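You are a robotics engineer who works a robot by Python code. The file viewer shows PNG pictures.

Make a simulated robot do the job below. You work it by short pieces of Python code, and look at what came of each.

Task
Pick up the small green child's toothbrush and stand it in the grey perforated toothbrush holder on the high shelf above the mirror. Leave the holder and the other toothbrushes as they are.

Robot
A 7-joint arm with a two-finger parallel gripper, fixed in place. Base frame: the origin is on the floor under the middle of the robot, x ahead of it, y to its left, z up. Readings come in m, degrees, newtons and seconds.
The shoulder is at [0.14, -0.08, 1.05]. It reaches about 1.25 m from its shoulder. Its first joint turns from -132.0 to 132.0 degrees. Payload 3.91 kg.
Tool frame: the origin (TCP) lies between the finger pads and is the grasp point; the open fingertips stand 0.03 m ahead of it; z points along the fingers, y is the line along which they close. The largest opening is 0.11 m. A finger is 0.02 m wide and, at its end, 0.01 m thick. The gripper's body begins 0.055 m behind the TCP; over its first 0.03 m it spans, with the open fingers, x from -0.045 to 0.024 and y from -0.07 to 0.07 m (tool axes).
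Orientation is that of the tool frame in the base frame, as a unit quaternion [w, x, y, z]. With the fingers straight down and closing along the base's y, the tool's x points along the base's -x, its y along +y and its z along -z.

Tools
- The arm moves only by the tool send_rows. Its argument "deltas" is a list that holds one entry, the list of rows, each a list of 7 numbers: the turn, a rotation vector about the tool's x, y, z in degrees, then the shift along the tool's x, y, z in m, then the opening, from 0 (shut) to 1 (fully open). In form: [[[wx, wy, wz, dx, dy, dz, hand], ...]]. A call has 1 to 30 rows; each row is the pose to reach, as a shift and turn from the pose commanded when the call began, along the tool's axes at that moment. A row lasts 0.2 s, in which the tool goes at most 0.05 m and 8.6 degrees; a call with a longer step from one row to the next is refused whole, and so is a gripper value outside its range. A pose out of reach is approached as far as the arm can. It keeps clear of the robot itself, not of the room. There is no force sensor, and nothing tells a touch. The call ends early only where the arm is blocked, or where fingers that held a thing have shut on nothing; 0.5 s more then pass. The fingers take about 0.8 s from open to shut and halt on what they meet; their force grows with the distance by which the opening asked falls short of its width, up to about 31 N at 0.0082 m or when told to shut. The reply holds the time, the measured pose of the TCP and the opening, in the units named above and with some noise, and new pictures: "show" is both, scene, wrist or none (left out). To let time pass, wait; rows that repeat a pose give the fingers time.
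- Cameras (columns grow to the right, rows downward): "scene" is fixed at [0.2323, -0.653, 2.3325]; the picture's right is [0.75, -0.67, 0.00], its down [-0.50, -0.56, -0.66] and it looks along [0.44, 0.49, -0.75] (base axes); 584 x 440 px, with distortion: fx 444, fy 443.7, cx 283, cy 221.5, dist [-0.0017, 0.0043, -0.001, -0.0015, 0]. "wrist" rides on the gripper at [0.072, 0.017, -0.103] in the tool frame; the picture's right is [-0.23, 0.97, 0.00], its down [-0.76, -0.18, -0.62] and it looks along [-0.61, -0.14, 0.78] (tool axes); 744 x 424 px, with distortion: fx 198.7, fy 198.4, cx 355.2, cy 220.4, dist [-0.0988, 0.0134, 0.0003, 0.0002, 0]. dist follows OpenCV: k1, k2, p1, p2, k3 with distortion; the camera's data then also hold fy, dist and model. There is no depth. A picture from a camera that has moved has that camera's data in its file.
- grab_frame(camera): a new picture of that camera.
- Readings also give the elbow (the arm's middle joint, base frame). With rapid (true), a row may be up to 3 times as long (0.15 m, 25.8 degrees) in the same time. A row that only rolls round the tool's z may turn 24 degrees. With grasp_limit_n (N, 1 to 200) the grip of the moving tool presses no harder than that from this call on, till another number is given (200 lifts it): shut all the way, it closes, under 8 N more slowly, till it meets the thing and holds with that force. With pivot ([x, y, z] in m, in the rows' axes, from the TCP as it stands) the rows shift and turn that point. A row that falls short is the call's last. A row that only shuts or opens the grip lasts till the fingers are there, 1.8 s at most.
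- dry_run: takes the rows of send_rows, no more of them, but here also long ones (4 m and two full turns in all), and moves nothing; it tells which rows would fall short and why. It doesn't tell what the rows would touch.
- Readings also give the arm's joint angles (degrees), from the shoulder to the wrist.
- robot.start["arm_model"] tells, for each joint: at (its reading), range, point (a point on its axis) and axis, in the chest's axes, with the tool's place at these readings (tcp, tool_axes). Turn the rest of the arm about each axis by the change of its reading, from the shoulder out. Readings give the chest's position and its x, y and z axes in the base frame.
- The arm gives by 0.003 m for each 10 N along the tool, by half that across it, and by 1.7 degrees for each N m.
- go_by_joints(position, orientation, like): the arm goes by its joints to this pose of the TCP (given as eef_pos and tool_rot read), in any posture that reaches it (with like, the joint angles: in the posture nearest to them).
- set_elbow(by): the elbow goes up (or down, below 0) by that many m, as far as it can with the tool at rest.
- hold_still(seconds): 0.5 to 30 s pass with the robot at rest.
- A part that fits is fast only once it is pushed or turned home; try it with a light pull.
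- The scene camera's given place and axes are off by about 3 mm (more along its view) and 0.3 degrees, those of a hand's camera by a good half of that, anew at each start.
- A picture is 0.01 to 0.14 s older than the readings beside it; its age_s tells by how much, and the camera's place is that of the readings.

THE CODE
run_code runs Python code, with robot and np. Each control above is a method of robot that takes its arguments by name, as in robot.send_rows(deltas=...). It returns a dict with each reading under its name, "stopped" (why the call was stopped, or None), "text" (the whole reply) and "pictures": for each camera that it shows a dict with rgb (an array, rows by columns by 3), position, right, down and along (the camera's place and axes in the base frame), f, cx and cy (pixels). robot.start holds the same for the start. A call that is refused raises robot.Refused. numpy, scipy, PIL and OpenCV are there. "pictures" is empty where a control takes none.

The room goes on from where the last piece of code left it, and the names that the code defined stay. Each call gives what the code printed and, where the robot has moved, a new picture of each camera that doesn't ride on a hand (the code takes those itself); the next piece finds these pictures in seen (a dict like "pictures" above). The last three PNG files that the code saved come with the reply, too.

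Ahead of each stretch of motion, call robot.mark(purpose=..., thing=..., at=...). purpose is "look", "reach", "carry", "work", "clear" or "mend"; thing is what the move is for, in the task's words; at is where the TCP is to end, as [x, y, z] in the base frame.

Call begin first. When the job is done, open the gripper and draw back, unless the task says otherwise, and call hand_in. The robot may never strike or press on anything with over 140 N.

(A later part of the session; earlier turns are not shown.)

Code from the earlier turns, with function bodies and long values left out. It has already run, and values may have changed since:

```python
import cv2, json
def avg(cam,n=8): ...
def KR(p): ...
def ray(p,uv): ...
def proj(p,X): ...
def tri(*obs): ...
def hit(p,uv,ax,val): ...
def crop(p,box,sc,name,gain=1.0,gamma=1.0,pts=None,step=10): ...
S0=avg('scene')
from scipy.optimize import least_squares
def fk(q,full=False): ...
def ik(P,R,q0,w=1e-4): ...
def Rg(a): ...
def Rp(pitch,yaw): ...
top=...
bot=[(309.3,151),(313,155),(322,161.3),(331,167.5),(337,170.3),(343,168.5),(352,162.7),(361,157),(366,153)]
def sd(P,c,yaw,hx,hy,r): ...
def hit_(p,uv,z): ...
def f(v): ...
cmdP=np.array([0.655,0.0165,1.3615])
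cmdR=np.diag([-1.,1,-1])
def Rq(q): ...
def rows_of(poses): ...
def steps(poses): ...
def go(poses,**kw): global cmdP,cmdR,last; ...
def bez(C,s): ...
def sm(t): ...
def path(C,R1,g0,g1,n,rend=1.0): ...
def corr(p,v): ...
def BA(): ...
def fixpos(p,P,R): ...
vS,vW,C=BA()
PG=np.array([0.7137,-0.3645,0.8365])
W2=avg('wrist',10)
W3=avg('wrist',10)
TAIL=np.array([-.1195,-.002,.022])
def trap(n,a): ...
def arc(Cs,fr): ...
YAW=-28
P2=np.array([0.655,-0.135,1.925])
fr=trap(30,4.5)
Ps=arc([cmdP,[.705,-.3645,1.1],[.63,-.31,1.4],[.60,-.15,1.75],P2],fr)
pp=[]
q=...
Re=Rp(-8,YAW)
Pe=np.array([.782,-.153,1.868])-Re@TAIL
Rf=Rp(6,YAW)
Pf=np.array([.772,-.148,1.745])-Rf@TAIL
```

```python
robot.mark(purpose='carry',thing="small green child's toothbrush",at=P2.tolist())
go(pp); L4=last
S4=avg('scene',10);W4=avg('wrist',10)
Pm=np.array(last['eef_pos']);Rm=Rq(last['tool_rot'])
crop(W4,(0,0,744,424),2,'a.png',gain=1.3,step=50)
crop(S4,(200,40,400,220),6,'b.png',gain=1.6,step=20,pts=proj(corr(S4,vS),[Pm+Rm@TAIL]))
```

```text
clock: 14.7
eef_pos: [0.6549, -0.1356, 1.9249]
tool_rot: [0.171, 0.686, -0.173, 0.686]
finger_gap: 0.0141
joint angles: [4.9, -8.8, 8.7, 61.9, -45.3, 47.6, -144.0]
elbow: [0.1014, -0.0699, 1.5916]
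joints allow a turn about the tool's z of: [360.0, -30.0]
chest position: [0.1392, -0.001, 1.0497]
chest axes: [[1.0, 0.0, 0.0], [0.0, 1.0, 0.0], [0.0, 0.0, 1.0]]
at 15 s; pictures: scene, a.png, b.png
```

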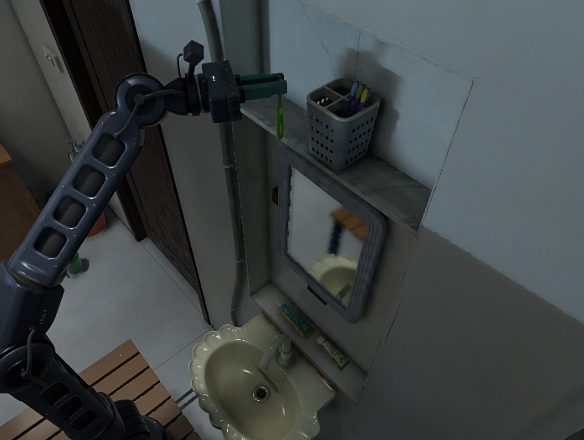

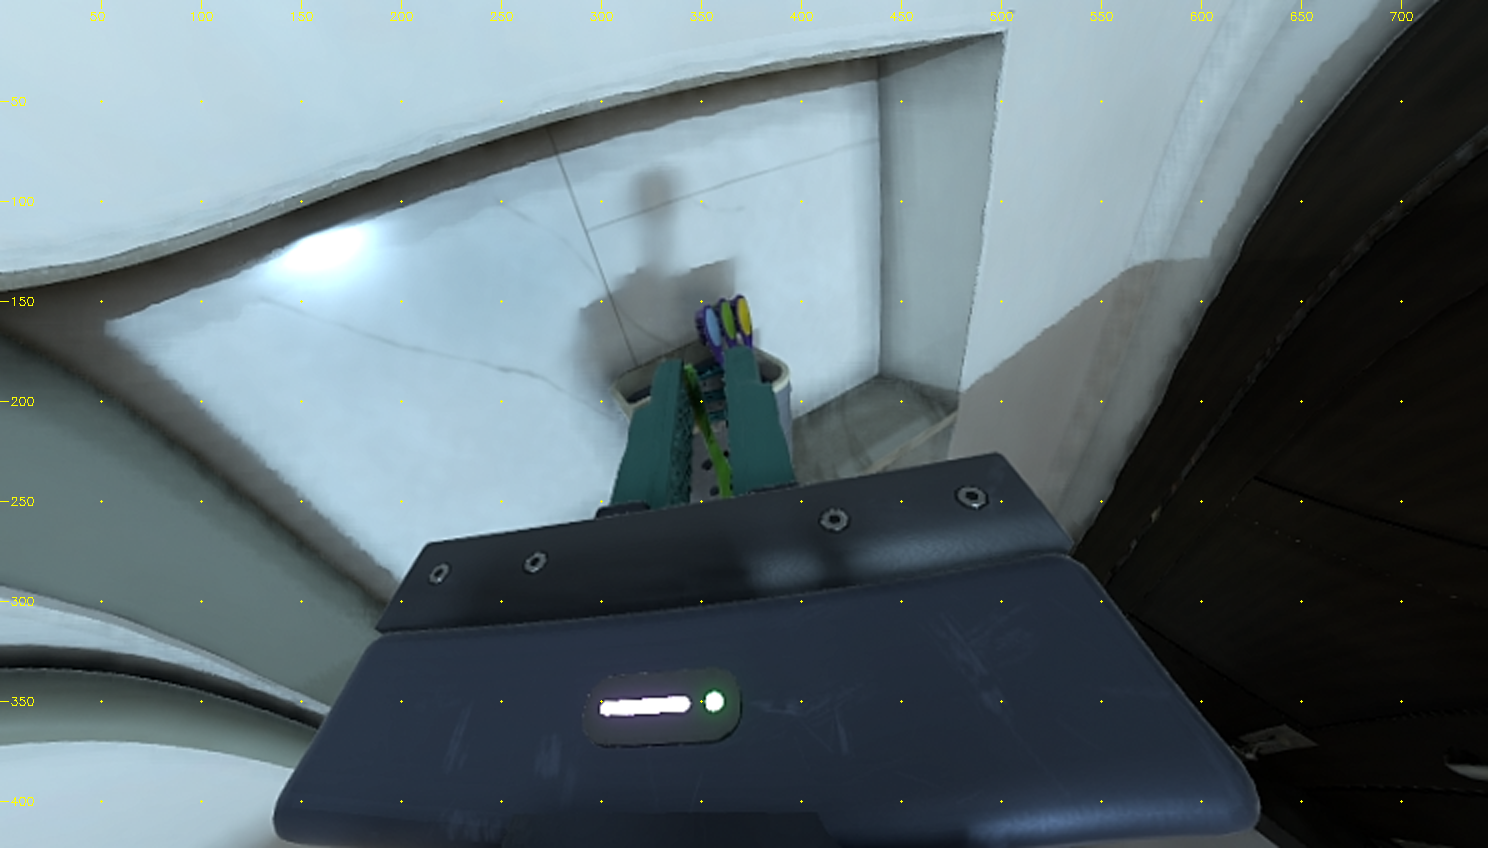

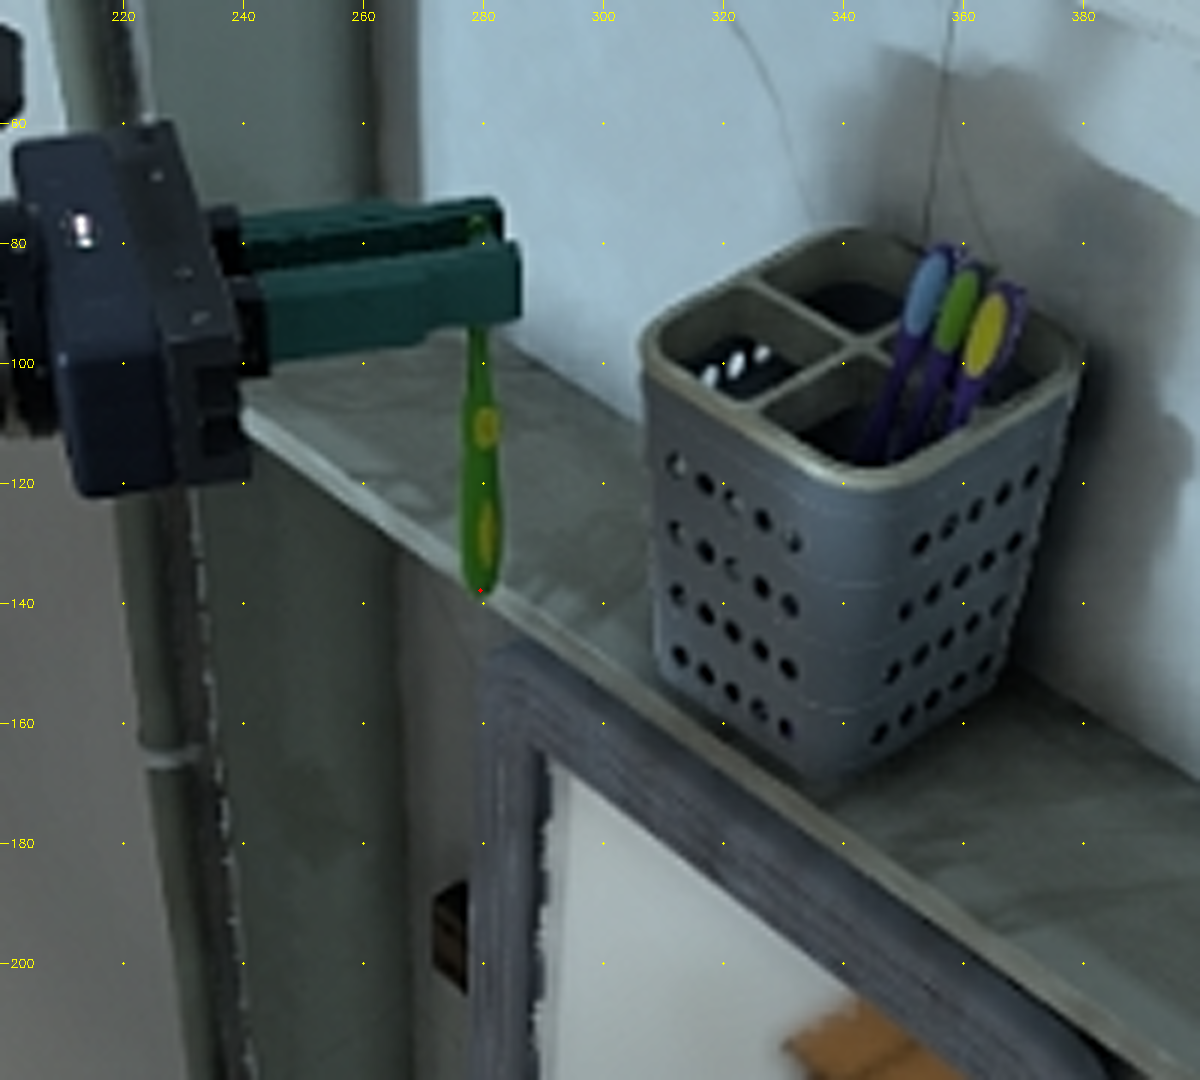

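```python
S4c=corr(S4,vS);W4c=corr(W4,vW)
print(W4['position'],Pm+Rm@np.array([.072,.017,-.103]))
def rr(cx,cy,yaw,hx,hy,r,z,n=7):
    out=[]
    for k,(sx,sy) in enumerate([(1,1),(-1,1),(-1,-1),(1,-1)]):
        for t in np.linspace(k*np.pi/2,(k+1)*np.pi/2,n): out.append([sx*(hx-r)+r*np.cos(t),sy*(hy-r)+r*np.sin(t)])
    out=np.array(out)@np.array([[np.cos(yaw),np.sin(yaw)],[-np.sin(yaw),np.cos(yaw)]])+[cx,cy]
    return np.c_[out,np.full(len(out),z)]
crop(W4,(295,135,415,255),9,'a.png',gain=1.3,step=10,pts=proj(W4c,rr(.8081,-.1804,.017,.0593,.0584,.0255,1.8512)))
crop(S4,(265,65,390,180),9,'b.png',gain=1.9,step=10)
print('niche TR',tri((S4c,(473,81)),(W4c,(501.5,15))))
print('shelf FR',tri((S4c,(416,231.5)),(W4c,(478,203))))
for u in [(150,100),(250,68),(350,44),(450,24)]: print(hit(W4c,u,0,.75))
```

```text
[ 0.5555 -0.0994  1.9952] [ 0.55601413 -0.10219133  1.99692392]
niche TR (array([ 0.7547, -0.4323,  2.0229]), [0.0001, 0.0001])
shelf FR (array([ 0.751 , -0.4287,  1.7251]), [0.0022, 0.0022])
[ 0.75   -0.0439  2.02  ]
[ 0.75   -0.1172  2.0185]
[ 0.75   -0.2048  2.0171]
[ 0.75   -0.3302  2.0195]
at 15 s; pictures: a.png, b.png
```

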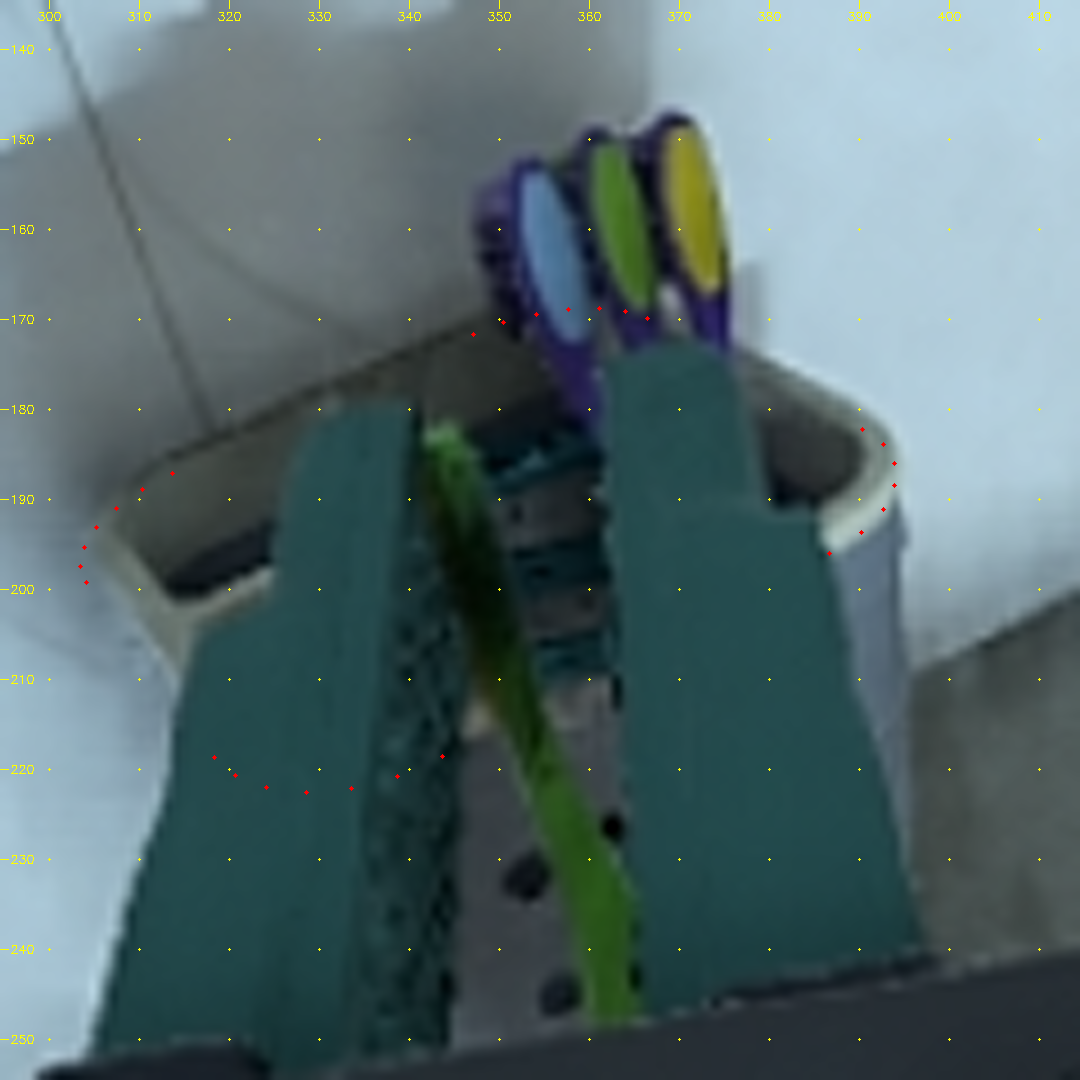

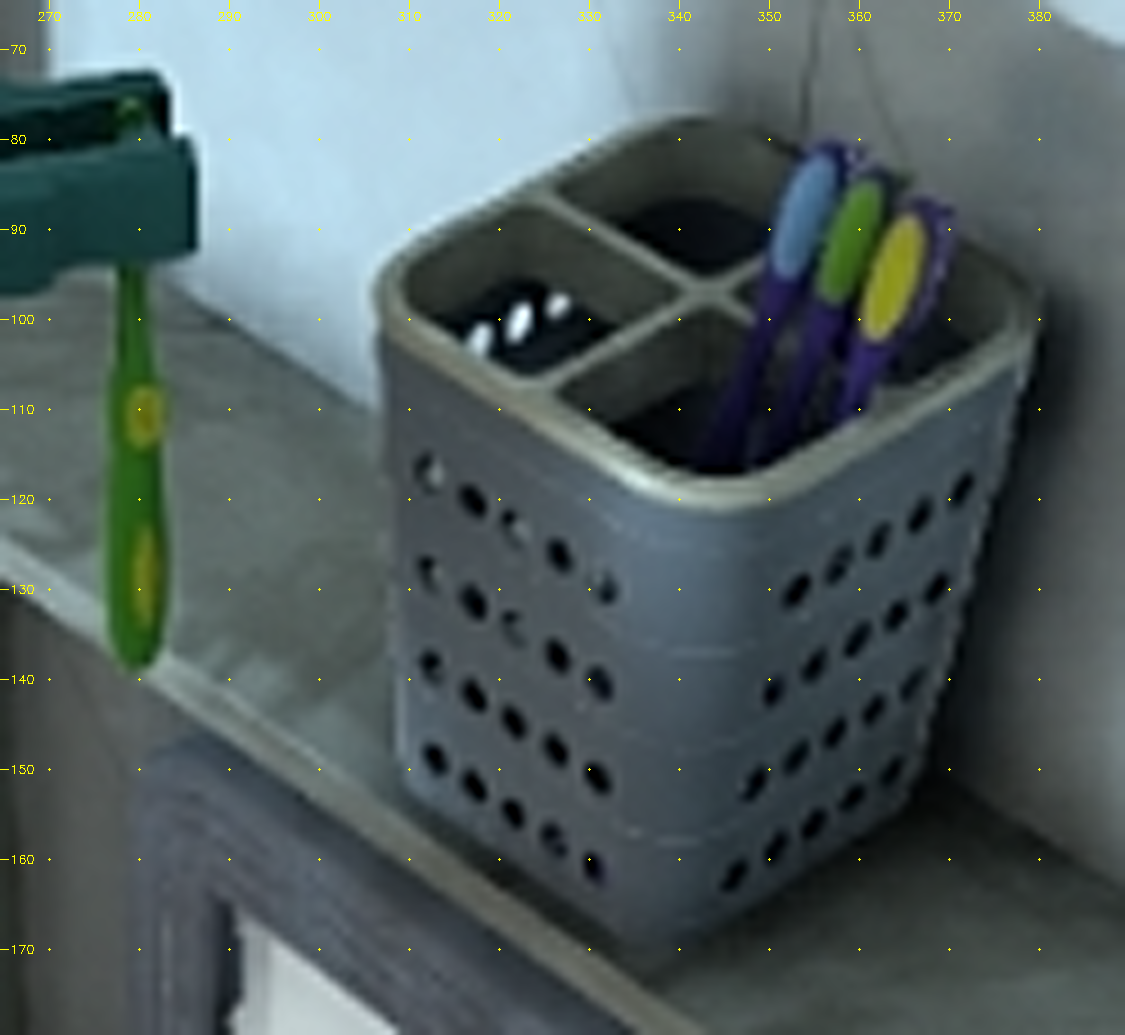

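```python
print('fk',fk(np.array(L4['joint angles']))[0])
ft=np.array([[.0092,-.0175,.03],[.0092,-.0075,.03],[.0092,.0075,.03],[.0092,.0175,.03],[-.0092,.0175,.03],[.0108,-.004,.022],TAIL])
print(proj(S4c,Pm+ft@Rm.T).round(1))
wtop=[(304.5,195),(307,190.5),(311,186.5),(320,182),(335,175.3),(346,170.5),(380,174.5),(390,180.3),(394.5,186),(392,192),(387,196),(348,216.3),(310,204),(314,209.5)]
for nm,Wc in (('cam',W4c),('eef',corr(fixpos(W4,Pm,Rm),vW))):
    print(nm,[tri((S4c,a),(Wc,b)) for a,b in (((353.8,88.7),(356,163)),((359,91.5),(363.6,159.5)),((363.8,95.3),(371.6,157.3)))])
    def f(v):
        cx,cy,yaw,zt,h,r,db,zb=v
        return [sd(hit_(S4c,u,zt),[cx,cy],yaw,h,h,r) for u in top]+[sd(hit_(S4c,u,zb),[cx,cy],yaw,h-db,h-db,r-db*.5) for u in bot]+[sd(hit_(Wc,u,zt),[cx,cy],yaw,h,h,r) for u in wtop]
    s=least_squares(f,[.807,-.183,0,1.855,.055,.02,.005,1.724]);print(s.x.round(4),np.abs(s.fun).max())
    zt=s.x[3]+.0015
    print({k:hit(S4c,uv,2,zt).tolist() for k,uv in {'cross':(343.3,97),'centre corner':(339.5,97),'front div':(323.5,106.5),'left div':(324.5,87.3),'outer':(309.5,96.5)}.items()})
    print('collar bottom',hit(S4c,(324,95.3),1,hit(S4c,(324.5,87.3),2,zt)[1]))
    print('niche top',[hit(Wc,u,0,.75)[2] for u in [(250,68),(300,55)]])
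```

```text
fk [ 0.65413879 -0.13423723  1.92607818]
[[281.5  71. ]
 [282.9  74. ]
 [285.   78.7]
 [286.4  81.9]
 [286.4  91.7]
 [278.7  74.9]
 [279.5 137.9]]
cam [(array([ 0.8017, -0.2053,  1.8875]), [0.0008, 0.0008]), (array([ 0.8016, -0.2179,  1.8878]), [0.0008, 0.0008]), (array([ 0.8005, -0.2306,  1.8865]), [0.0008, 0.0008])]
[ 0.8029 -0.1819  0.0024  1.8557  0.059   0.0282  0.0099  1.7285] 0.0032134852603444876
{'cross': [0.8033, -0.1817, 1.8572], 'centre corner': [0.7979, -0.1769, 1.8572], 'front div': [0.7534, -0.1787, 1.8572], 'left div': [0.8004, -0.1346, 1.8572], 'outer': [0.7568, -0.138, 1.8572]}
collar bottom [ 0.8007 -0.1346  1.8393]
niche top [np.float64(2.0185), np.float64(2.0178)]
eef [(array([ 0.7995, -0.2071,  1.8899]), [0.0013, 0.0013]), (array([ 0.7994, -0.2197,  1.8901]), [0.0014, 0.0014]), (array([ 0.7984, -0.2323,  1.8888]), [0.0014, 0.0014])]
[ 0.8005 -0.1842  0.0029  1.8585  0.0587  0.028   0.0099  1.7311] 0.00414386123989622
{'cross': [0.7999, -0.1845, 1.86], 'centre corner': [0.7946, -0.1797, 1.86], 'front div': [0.7503, -0.1814, 1.86], 'left div': [0.7971, -0.1376, 1.86], 'outer': [0.7537, -0.141, 1.86]}
collar bottom [ 0.7974 -0.1376  1.8421]
niche top [np.float64(2.0202), np.float64(2.0194)]
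at 15 s; pictures: none, as the robot has not moved
```

```python
from scipy.interpolate import PchipInterpolator
TAIL=np.array([-.1205,-.002,.022])
T0=cmdP+cmdR@TAIL
way=np.array([[*T0,0],[.690,-.146,1.845,-4],[.715,-.150,1.868,-9],[.745,-.154,1.873,-12],[.768,-.156,1.870,-12],[.778,-.157,1.859,-11],[.780,-.157,1.843,-9]])
d=np.r_[0,np.cumsum(np.linalg.norm(np.diff(way[:,:3],axis=0),axis=1))];ip=PchipInterpolator(d/d[-1],way)
pp=[]
for t in range(1,13):
    w_=ip(sm(t/12));R=Rp(w_[3],YAW);P=w_[:3]-R@TAIL;pp.append((P,R,0))
    print(w_.round(3),'tip top',(P+R@[.011,0,.03]).round(3),'body',(P+R@[.024,-.07,-.055]).round(3))
print(steps(pp)); dr=robot.dry_run(deltas=[rows_of(pp)])['text'];print(dr)
if 'every row is in reach' in dr:
    robot.mark(purpose='carry',thing="small green child's toothbrush",at=pp[-1][0].tolist())
    go(pp);L5=last
    S5=avg('scene',10);W5=avg('wrist',6)
    Pm=np.array(last['eef_pos']);Rm=Rq(last['tool_rot'])
    crop(W5,(0,0,744,424),2,'a.png',gain=1.2,step=50)
    crop(S5,(250,10,400,180),7,'b.png',gain=1.8,step=20,pts=proj(corr(S5,vS),[Pm+Rm@TAIL]))
```

```text
[ 0.676 -0.144  1.808 -0.21 ] tip top [ 0.682 -0.149  1.939] body [ 0.639 -0.047  1.952]
[ 0.678 -0.144  1.817 -0.876] tip top [ 0.682 -0.149  1.949] body [ 0.64  -0.047  1.96 ]
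[ 0.682 -0.145  1.83  -2.09 ] tip top [ 0.684 -0.148  1.962] body [ 0.642 -0.046  1.972]
[ 0.69  -0.146  1.844 -3.88 ] tip top [ 0.688 -0.147  1.976] body [ 0.645 -0.045  1.983]
[ 0.702 -0.148  1.859 -6.623] tip top [ 0.694 -0.146  1.991] body [ 0.651 -0.044  1.994]
[ 0.718 -0.15   1.869 -9.47 ] tip top [ 0.705 -0.146  2.   ] body [ 0.662 -0.044  1.999]
[  0.738  -0.153   1.873 -11.763] tip top [ 0.721 -0.146  2.003] body [ 0.678 -0.044  1.998]
[  0.758  -0.155   1.872 -12.   ] tip top [ 0.74  -0.148  2.002] body [ 0.697 -0.046  1.997]
[  0.773  -0.156   1.867 -11.792] tip top [ 0.755 -0.149  1.997] body [ 0.712 -0.047  1.993]
[  0.779  -0.157   1.855 -10.599] tip top [ 0.763 -0.151  1.986] body [ 0.72  -0.049  1.983]
[ 0.78  -0.157  1.847 -9.476] tip top [ 0.767 -0.152  1.978] body [ 0.724 -0.05   1.976]
[ 0.78  -0.157  1.843 -9.   ] tip top [ 0.768 -0.153  1.974] body [ 0.725 -0.051  1.974]
(np.float64(0.019133144705592933), np.float64(2.8471683897824898))
every row is in reach
clock: 17.6
eef_pos: [0.7437, -0.1406, 1.9591]
tool_rot: [0.186, 0.631, -0.157, 0.737]
finger_gap: 0.0141
joint angles: [5.2, 1.2, 10.3, 51.7, -55.3, 41.0, -138.8]
elbow: [0.1965, -0.0797, 1.5913]
joints allow a turn about the tool's z of: [310.0, -30.0]
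chest position: [0.1393, -0.001, 1.0497]
chest axes: [[1.0, 0.0, -0.0001], [0.0, 1.0, 0.0], [0.0001, 0.0, 1.0]]
at 18 s; pictures: scene, a.png, b.png
```

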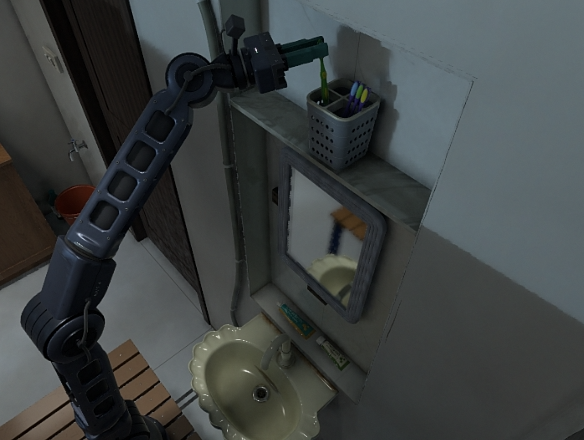

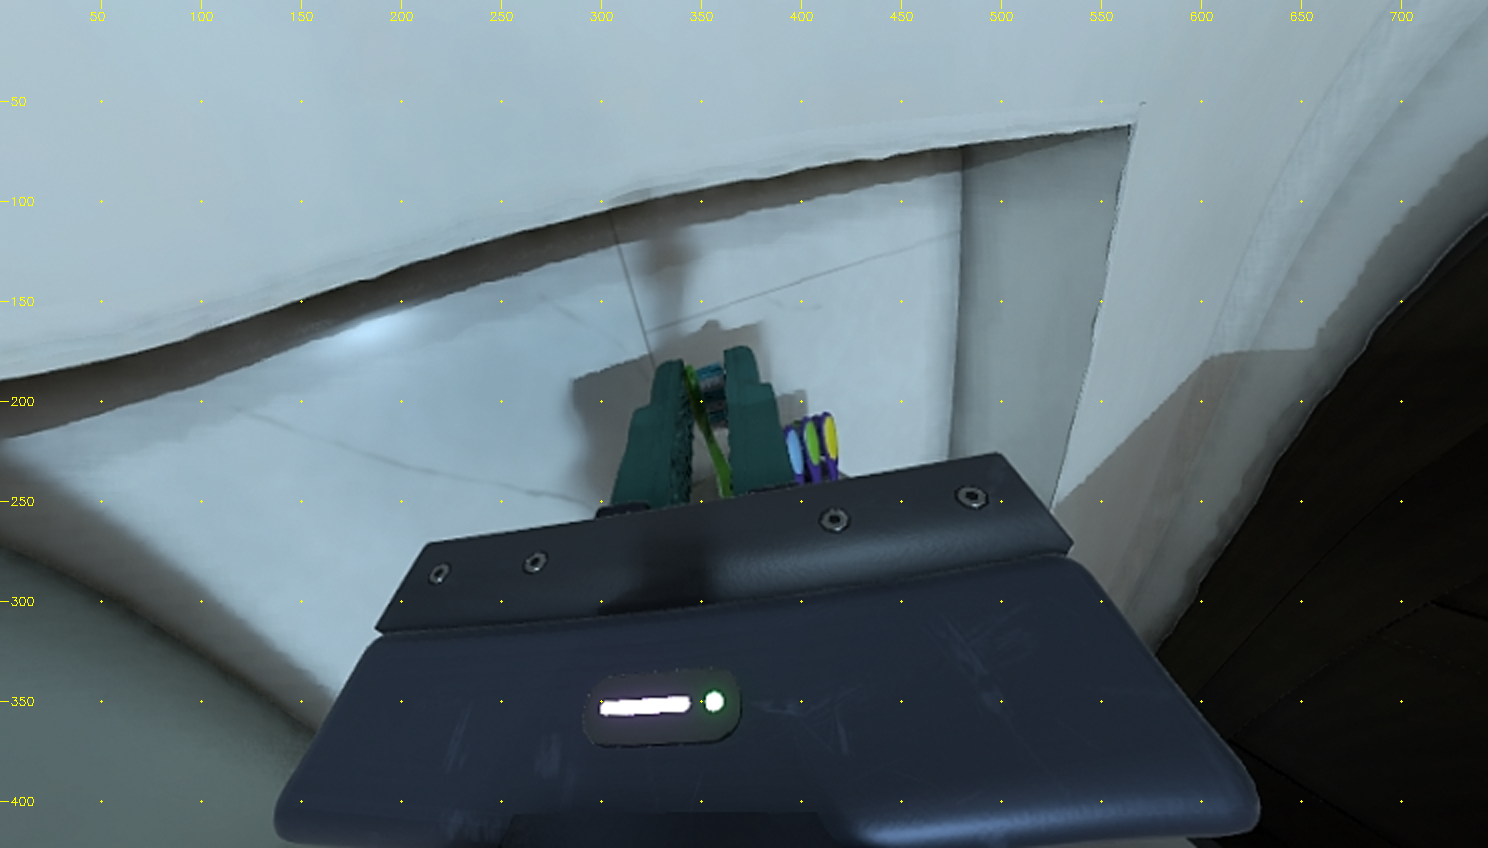

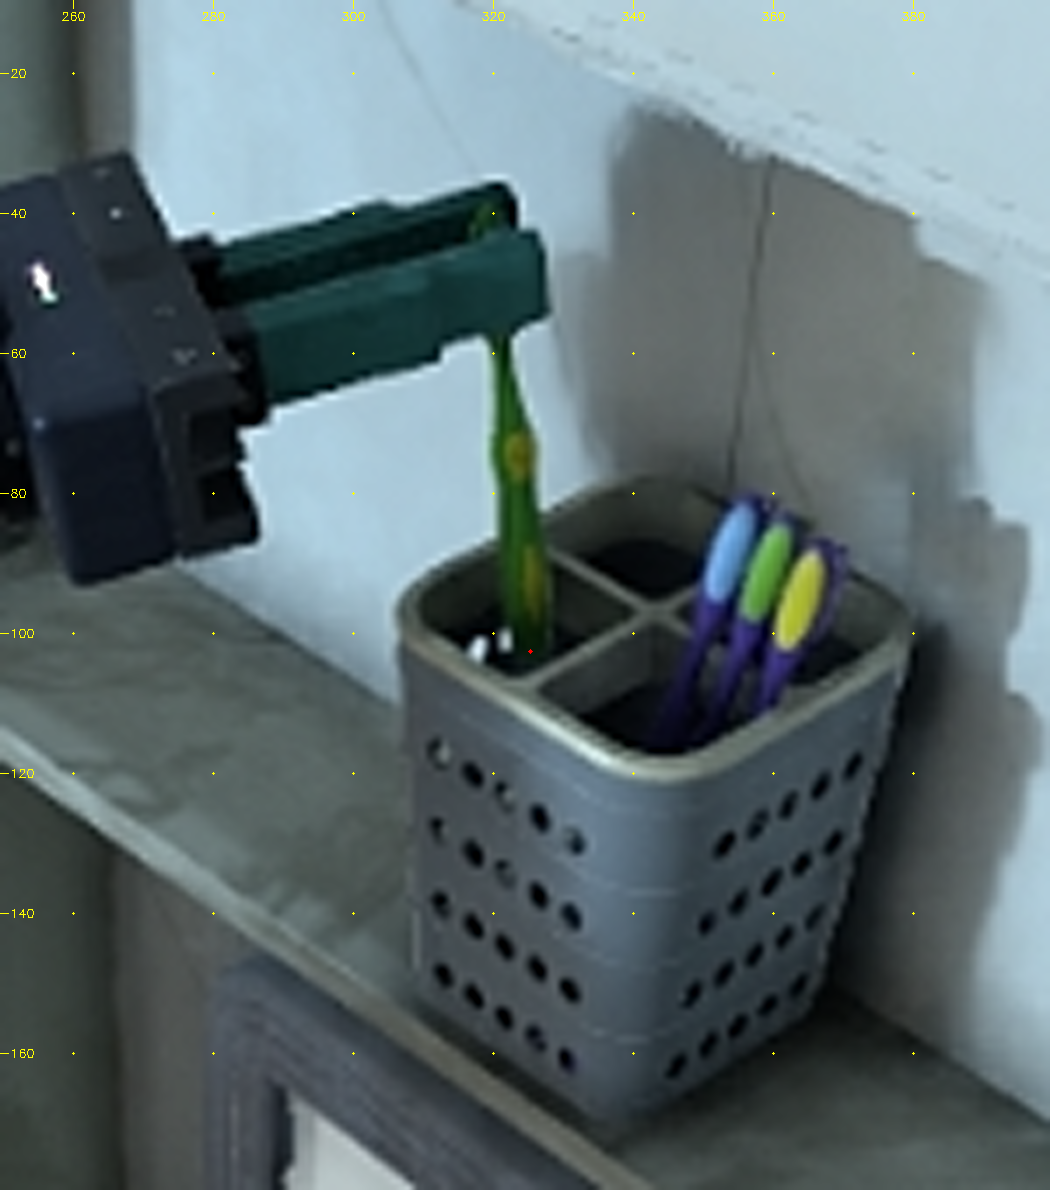

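```python
def blob(p,c,col,r=(5,13)):
    im=p['rgb'];R_,G,B=im[...,0],im[...,1],im[...,2]
    w_={'y':np.minimum(R_,G)-B-15,'g':G-np.maximum(R_,B)-8}[col].clip(0)
    yy,xx=np.mgrid[:im.shape[0],:im.shape[1]];m=(abs(xx-c[0])<=r[0])&(abs(yy-c[1])<=r[1])
    w_=w_*m;w_=np.minimum(w_,w_.max()*.6)*(w_>w_.max()*.3);return ((w_*xx).sum()/w_.sum(),(w_*yy).sum()/w_.sum())
W5c=corr(W5,vW)
print(W5['position'],Pm+Rm@np.array([.072,.017,-.103]),cmdP)
for col,a,b,c in (('y',(363.8,95.3),(371.6,157.3),(414,216)),('g',(359,91.5),(363.6,159.5),(405.5,220))):
    a0=blob(S0,a,col);a=blob(S5,a,col);b=blob(W4,b,col);c=blob(W5,c,col);print(np.round([a0,a,b,c],1).tolist())
    print(tri((S4c,a),(W4c,b)),tri((S4c,a),(W5c,c)),tri((S4c,a),(corr(fixpos(W5,Pm,Rm),vW),c)))
```

```text
[ 0.6354 -0.1012  2.013 ] [ 0.63622427 -0.10212996  2.01433607] [ 0.74323149 -0.13971498  1.95857489]
[[363.7, 95.4], [363.7, 95.4], [371.8, 157.9], [415.2, 218.6]]
(array([ 0.8002, -0.2305,  1.886 ]), [0.0005, 0.0005]) (array([ 0.7986, -0.2319,  1.8873]), [0.0005, 0.0005]) (array([ 0.7984, -0.2324,  1.8884]), [0.0013, 0.0013])
[[359.1, 91.4], [359.1, 91.4], [363.7, 159.4], [406.1, 221.1]]
(array([ 0.8016, -0.218 ,  1.888 ]), [0.0007, 0.0007]) (array([ 0.7999, -0.2195,  1.889 ]), [0.0005, 0.0005]) (array([ 0.7997, -0.22  ,  1.8901]), [0.0012, 0.0012])
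at 18 s; pictures: none, as the robot has not moved
```

```python
Ta=cmdP+cmdR@TAIL;Tb=np.array([.772,-.154,1.7525]);pp=[]
for t in range(1,9):
    u=sm(t/8);R=Rp(-9+14*u,YAW);T=Ta+(Tb-Ta)*u;P=T-R@TAIL;pp.append((P,R,0))
    print(P.round(4),'at rim',(T+R[:,0]*(1.858-T[2])/R[2,0]).round(3),'low tip',(P+R@[-.01,0,.03]).round(4))
dr=robot.dry_run(deltas=[rows_of(pp)])['text'];print(dr)
if 'every row is in reach' in dr:
    robot.mark(purpose='carry',thing="small green child's toothbrush",at=pp[-1][0].tolist())
    go(pp);L6=last
    S6=avg('scene',10);W6=avg('wrist',8)
    crop(W6,(260,110,480,270),6,'a.png',gain=1.3,step=20)
    crop(S6,(265,55,390,180),9,'b.png',gain=1.9,step=10)
    print(blob(S6,(363.8,95.3),'y'),blob(S6,(359,91.5),'g'))
```

```text
[ 0.744  -0.1402  1.9551] at rim [ 0.777 -0.156  1.858] low tip [ 0.7715 -0.1548  1.9496]
[ 0.7459 -0.1413  1.9459] at rim [ 0.776 -0.155  1.858] low tip [ 0.7733 -0.1559  1.9395]
[ 0.7487 -0.143   1.9327] at rim [ 0.774 -0.154  1.858] low tip [ 0.7758 -0.1574  1.9252]
[ 0.7519 -0.145   1.9174] at rim [ 0.774 -0.155  1.858] low tip [ 0.7787 -0.1592  1.9085]
[ 0.7552 -0.147   1.9018] at rim [ 0.775 -0.155  1.858] low tip [ 0.7816 -0.161   1.8915]
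[ 0.7581 -0.1487  1.8881] at rim [ 0.777 -0.157  1.858] low tip [ 0.7842 -0.1625  1.8766]
[ 0.7602 -0.1499  1.8782] at rim [ 0.779 -0.158  1.858] low tip [ 0.7859 -0.1636  1.8659]
[ 0.761  -0.1504  1.8745] at rim [ 0.78  -0.158  1.858] low tip [ 0.7866 -0.164   1.8619]
every row is in reach
clock: 19.8
eef_pos: [0.7616, -0.1512, 1.8745]
tool_rot: [0.164, 0.715, -0.179, 0.656]
finger_gap: 0.0141
joint angles: [6.1, -0.5, 9.2, 58.7, -44.7, 47.2, -143.0]
elbow: [0.1778, -0.0771, 1.5916]
joints allow a turn about the tool's z of: [310.0, -20.0]
chest position: [0.1392, -0.0011, 1.0497]
chest axes: [[1.0, 0.0, 0.0], [0.0, 1.0, 0.0], [0.0, 0.0, 1.0]]
(np.float64(363.66007363026057), np.float64(95.44105969826029)) (np.float64(359.01707534362805), np.float64(91.40227812659087))
at 20 s; pictures: scene, a.png, b.png
```

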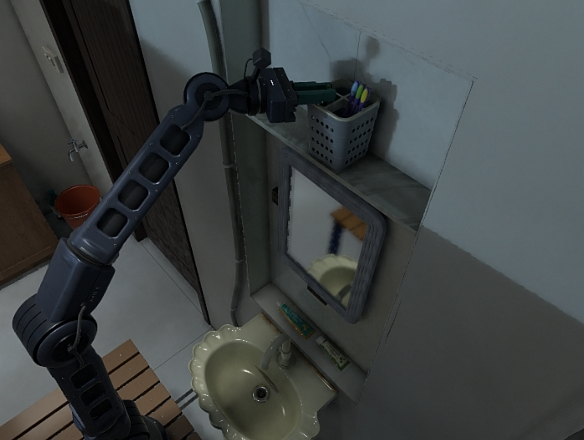

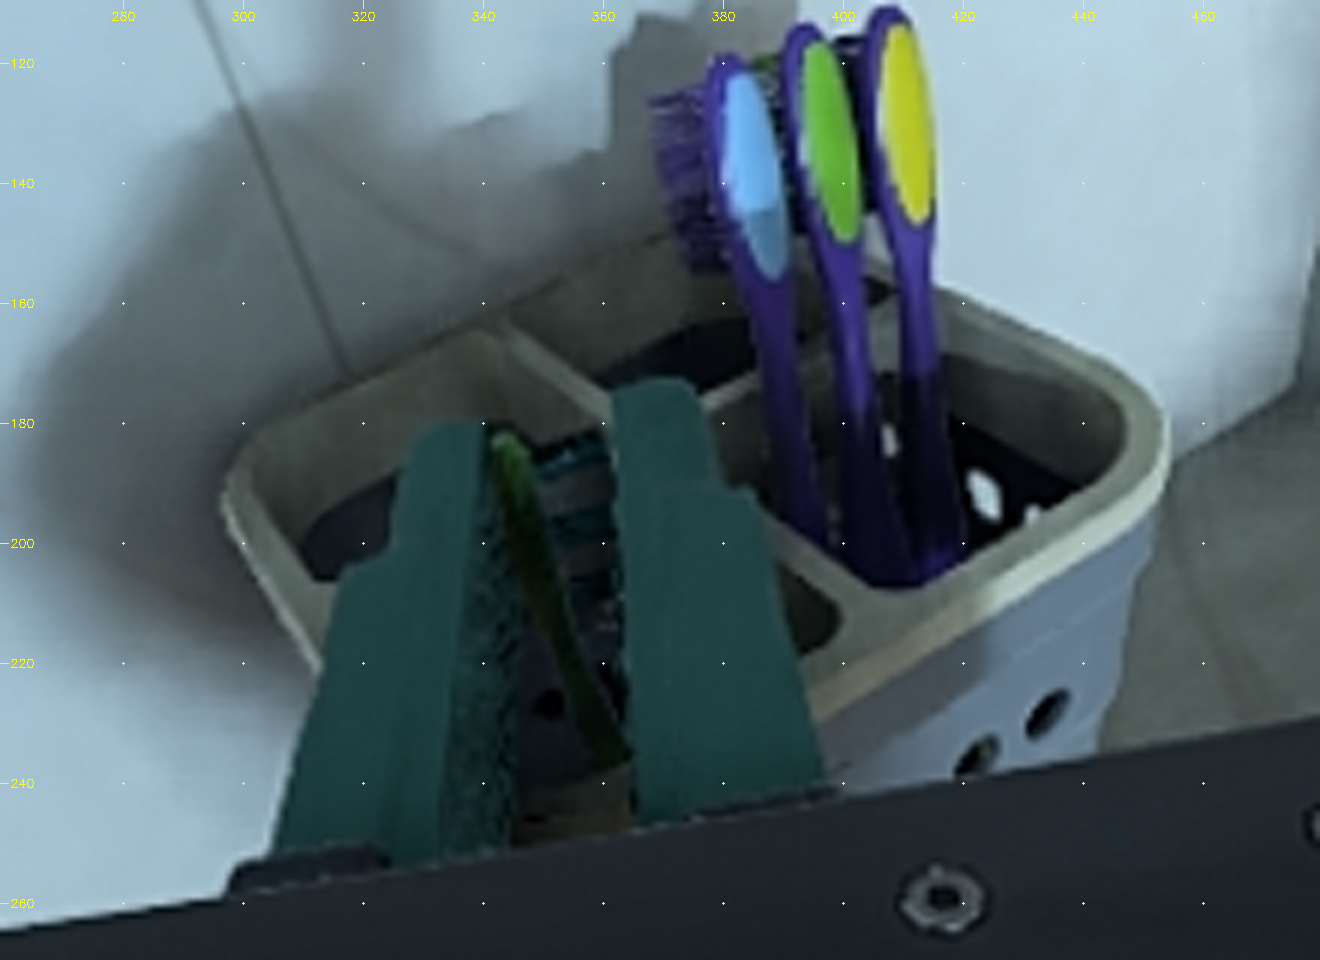

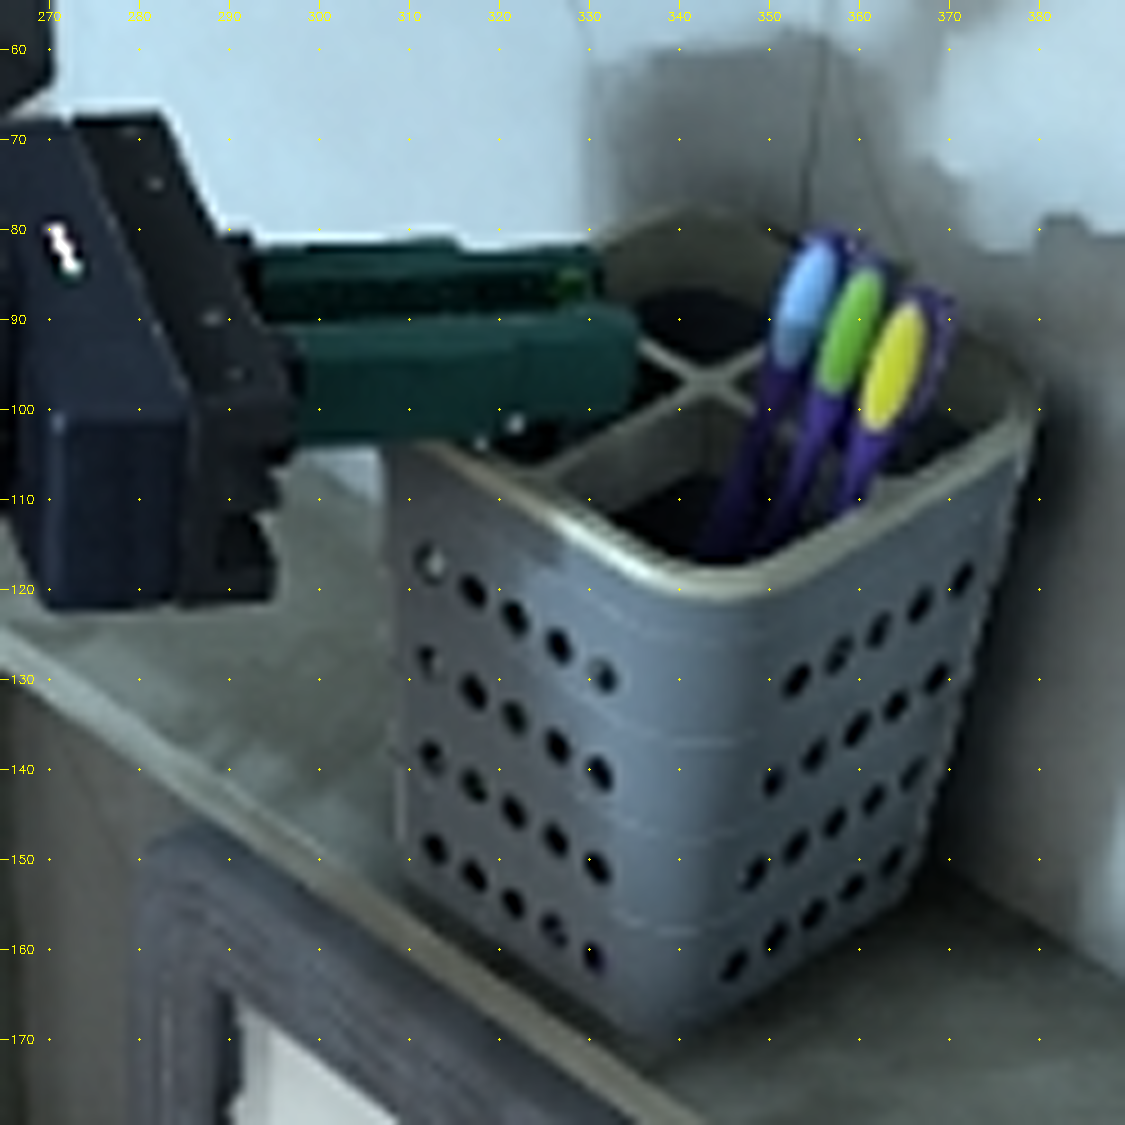

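```python
Pm=np.array(last['eef_pos']);Rm=Rq(last['tool_rot'])
for Wc in (corr(W6,vW),corr(fixpos(W6,Pm,Rm),vW)):
    wt=[(296.3,193),(300,183),(310,176),(325,169),(342,161),(420,158),(440,168.3),(452,177),(454.5,185),(450,195),(440,202),(420,214.5),(400,226.5),(302,206),(310,217)]
    def f(v):
        cx,cy,yaw,zt,h,r=v
        return [sd(hit_(S4c,u,zt),[cx,cy],yaw,h,h,r) for u in top]+[sd(hit_(Wc,u,zt),[cx,cy],yaw,h,h,r) for u in wt]
    s=least_squares(f,[.807,-.183,0,1.855,.055,.02]);print(s.x.round(4),np.abs(s.fun).max())
    print(tri((S4c,(323.8,108.3)),(Wc,(405,211))),tri((S4c,blob(S6,(363.8,95.3),'y')),(Wc,blob(W6,(411,130),'y',(6,20)))))
print('low tip',Pm+Rm@[-.0095,0,.03])
```

```text
[ 0.8017 -0.1833 -0.005   1.857   0.059   0.0291] 0.004095459722034279
(array([ 0.7505, -0.1831,  1.8578]), [0.001, 0.001]) (array([ 0.7982, -0.2321,  1.8878]), [0.0008, 0.0008])
[ 0.8015 -0.1844 -0.0065  1.8582  0.059   0.029 ] 0.005220911344877278
(array([ 0.7503, -0.1838,  1.8591]), [0.0018, 0.0018]) (array([ 0.7978, -0.2326,  1.889 ]), [0.0015, 0.0015])
low tip [ 0.7872487  -0.16488661  1.86245545]
at 20 s; pictures: none, as the robot has not moved
```

```python
robot.mark(purpose='clear',thing="small green child's toothbrush",at=cmdP.tolist())
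go([(cmdP,cmdR,.25)]);L7=last
S7=avg('scene',10);W7=avg('wrist',8)
crop(W7,(260,110,480,270),6,'a.png',gain=1.6,step=20)
crop(S7,(265,55,390,180),9,'b.png',gain=1.9,step=10)
```

```text
clock: 20.5
eef_pos: [0.7617, -0.1514, 1.8742]
tool_rot: [0.164, 0.715, -0.179, 0.656]
finger_gap: 0.027
joint angles: [6.1, -0.5, 9.2, 58.8, -44.7, 47.2, -143.0]
elbow: [0.1778, -0.0771, 1.5916]
joints allow a turn about the tool's z of: [310.0, -20.0]
chest position: [0.1392, -0.001, 1.0497]
chest axes: [[1.0, 0.0, 0.0], [0.0, 1.0, 0.0], [0.0, 0.0, 1.0]]
at 21 s; pictures: scene, a.png, b.png
```

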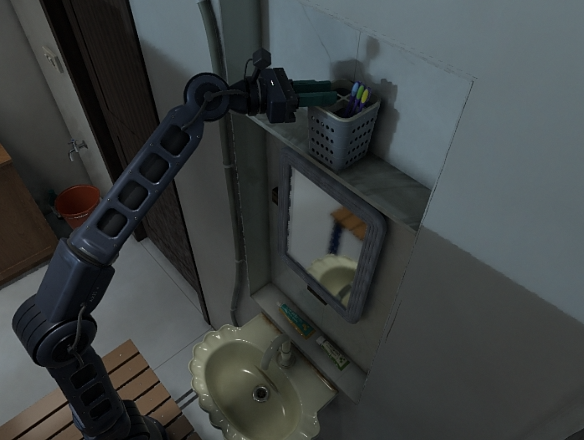

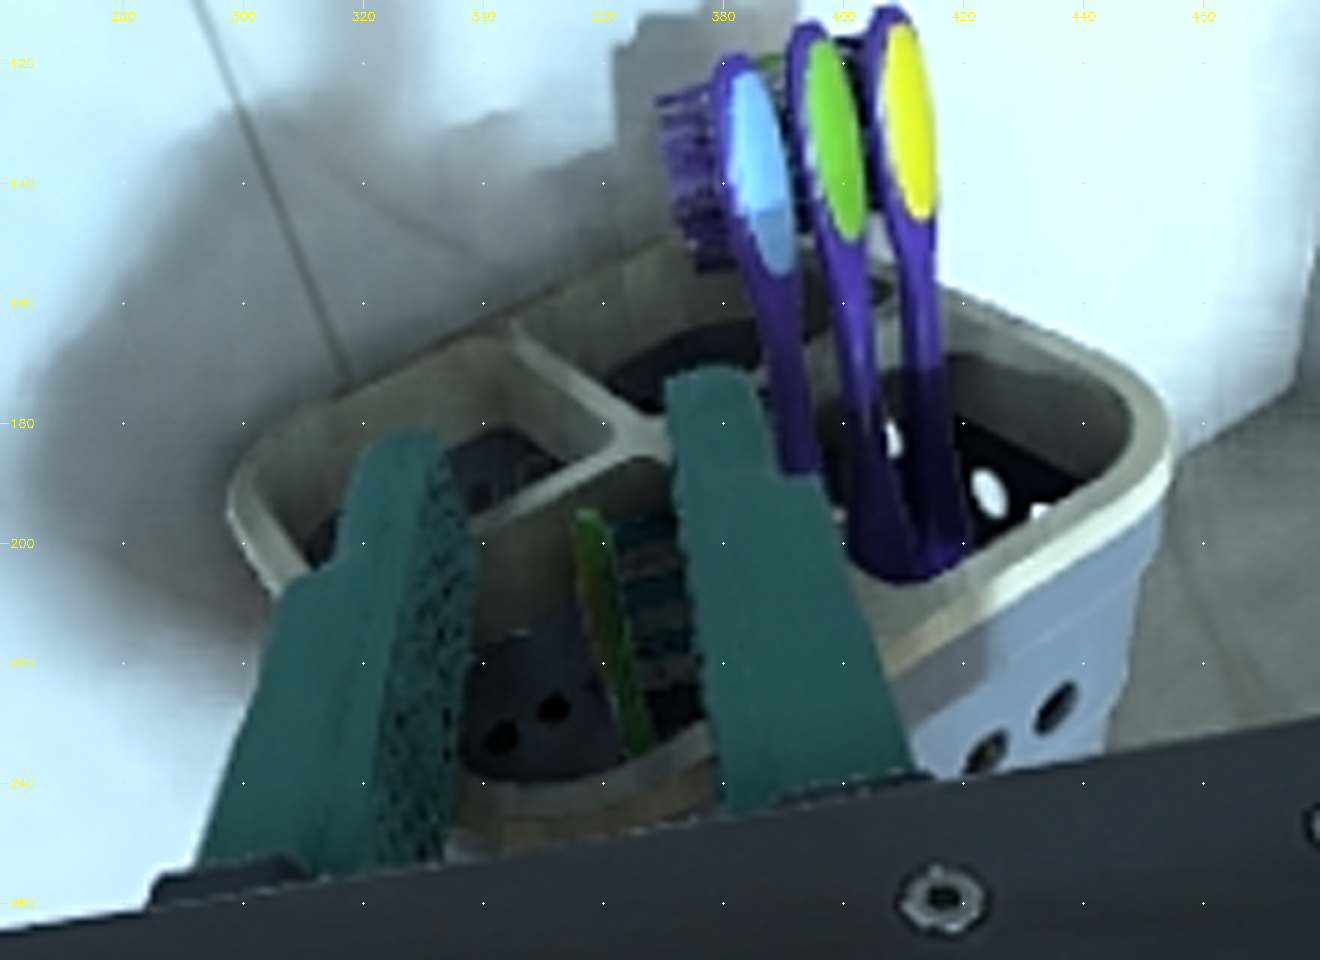

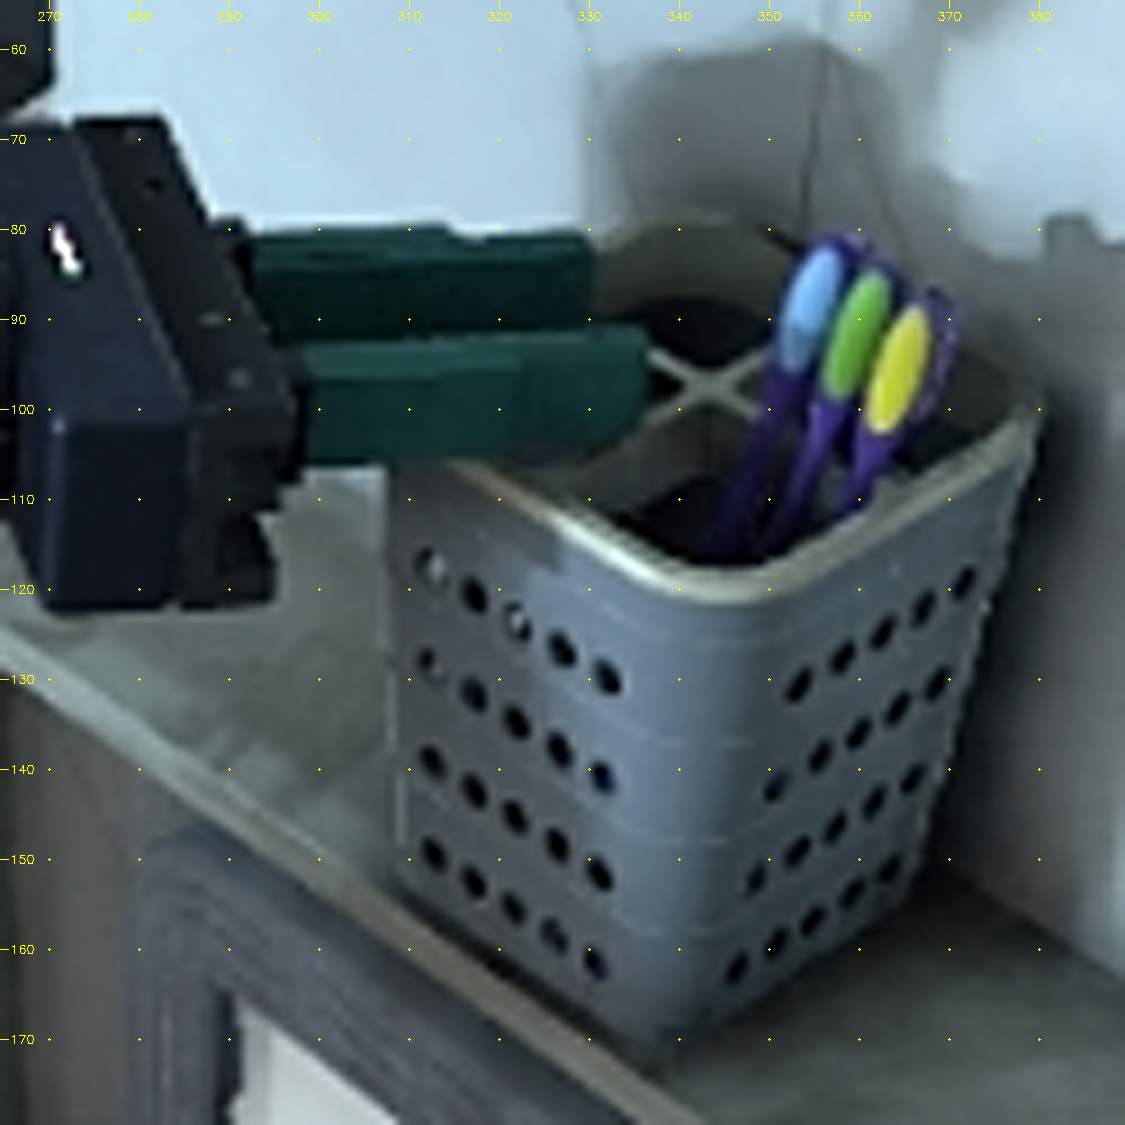

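```python
def shift(a,b,box):
    x0,y0,x1,y1=box;A=a['rgb'].mean(2)[y0:y1,x0:x1].astype(np.float32);B=b['rgb'].mean(2)[y0:y1,x0:x1].astype(np.float32)
    cc,M=cv2.findTransformECC(A,B,np.eye(2,3,dtype=np.float32),cv2.MOTION_TRANSLATION,(3,200,1e-6),None,1);return M[:,2].round(2),round(cc,3)
for k,b in {'front holes':(310,132,336,160),'low holes':(318,150,360,165),'side holes':(348,115,370,150),'rim':(330,108,360,125),'heads':(350,78,372,104),'mirror':(275,140,310,175),'hand':(262,65,290,110)}.items(): print(k,shift(S6,S7,b),shift(S0,S6,b) if k!='hand' else '')
for k,b in {'holder':(415,155,458,235),'heads':(366,108,420,160),'niche':(465,100,540,200),'crack':(280,60,320,150)}.items(): print('W',k,shift(W6,W7,b))
S8=avg('scene',10);W8=avg('wrist',10)
print(shift(S7,S8,(310,115,370,160)))
crop(W8,(300,150,430,265),9,'a.png',gain=1.8,gamma=.7,step=20)
crop(S8,(285,70,365,130),14,'b.png',gain=2.2,gamma=.7,step=10)
```

```text
front holes (array([0.14, 0.51], dtype=float32), 0.969) (array([-0.05,  0.03], dtype=float32), 0.827)
low holes (array([0.12, 0.57], dtype=float32), 0.977) (array([0.18, 0.01], dtype=float32), 0.894)
side holes (array([0.3 , 0.47], dtype=float32), 0.937) (array([-0.05, -0.03], dtype=float32), 0.979)
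rim (array([0.52, 0.32], dtype=float32), 0.982) (array([-0.  ,  0.04], dtype=float32), 0.994)
heads (array([0.57, 0.57], dtype=float32), 0.97) (array([ 0.25, -0.36], dtype=float32), 0.66)
mirror (array([0.01, 0.  ], dtype=float32), 0.998) (array([-0.09, -0.25], dtype=float32), 0.865)
hand (array([0.1 , 0.25], dtype=float32), 0.983) 
W holder (array([ 0.77, -0.56], dtype=float32), 0.991)
W heads (array([ 0.69, -0.17], dtype=float32), 0.973)
W niche (array([-0.01, -0.12], dtype=float32), 0.998)
W crack (array([-0.07,  0.37], dtype=float32), 0.99)
(array([-0.,  0.], dtype=float32), 1.0)
at 21 s; pictures: a.png, b.png
```

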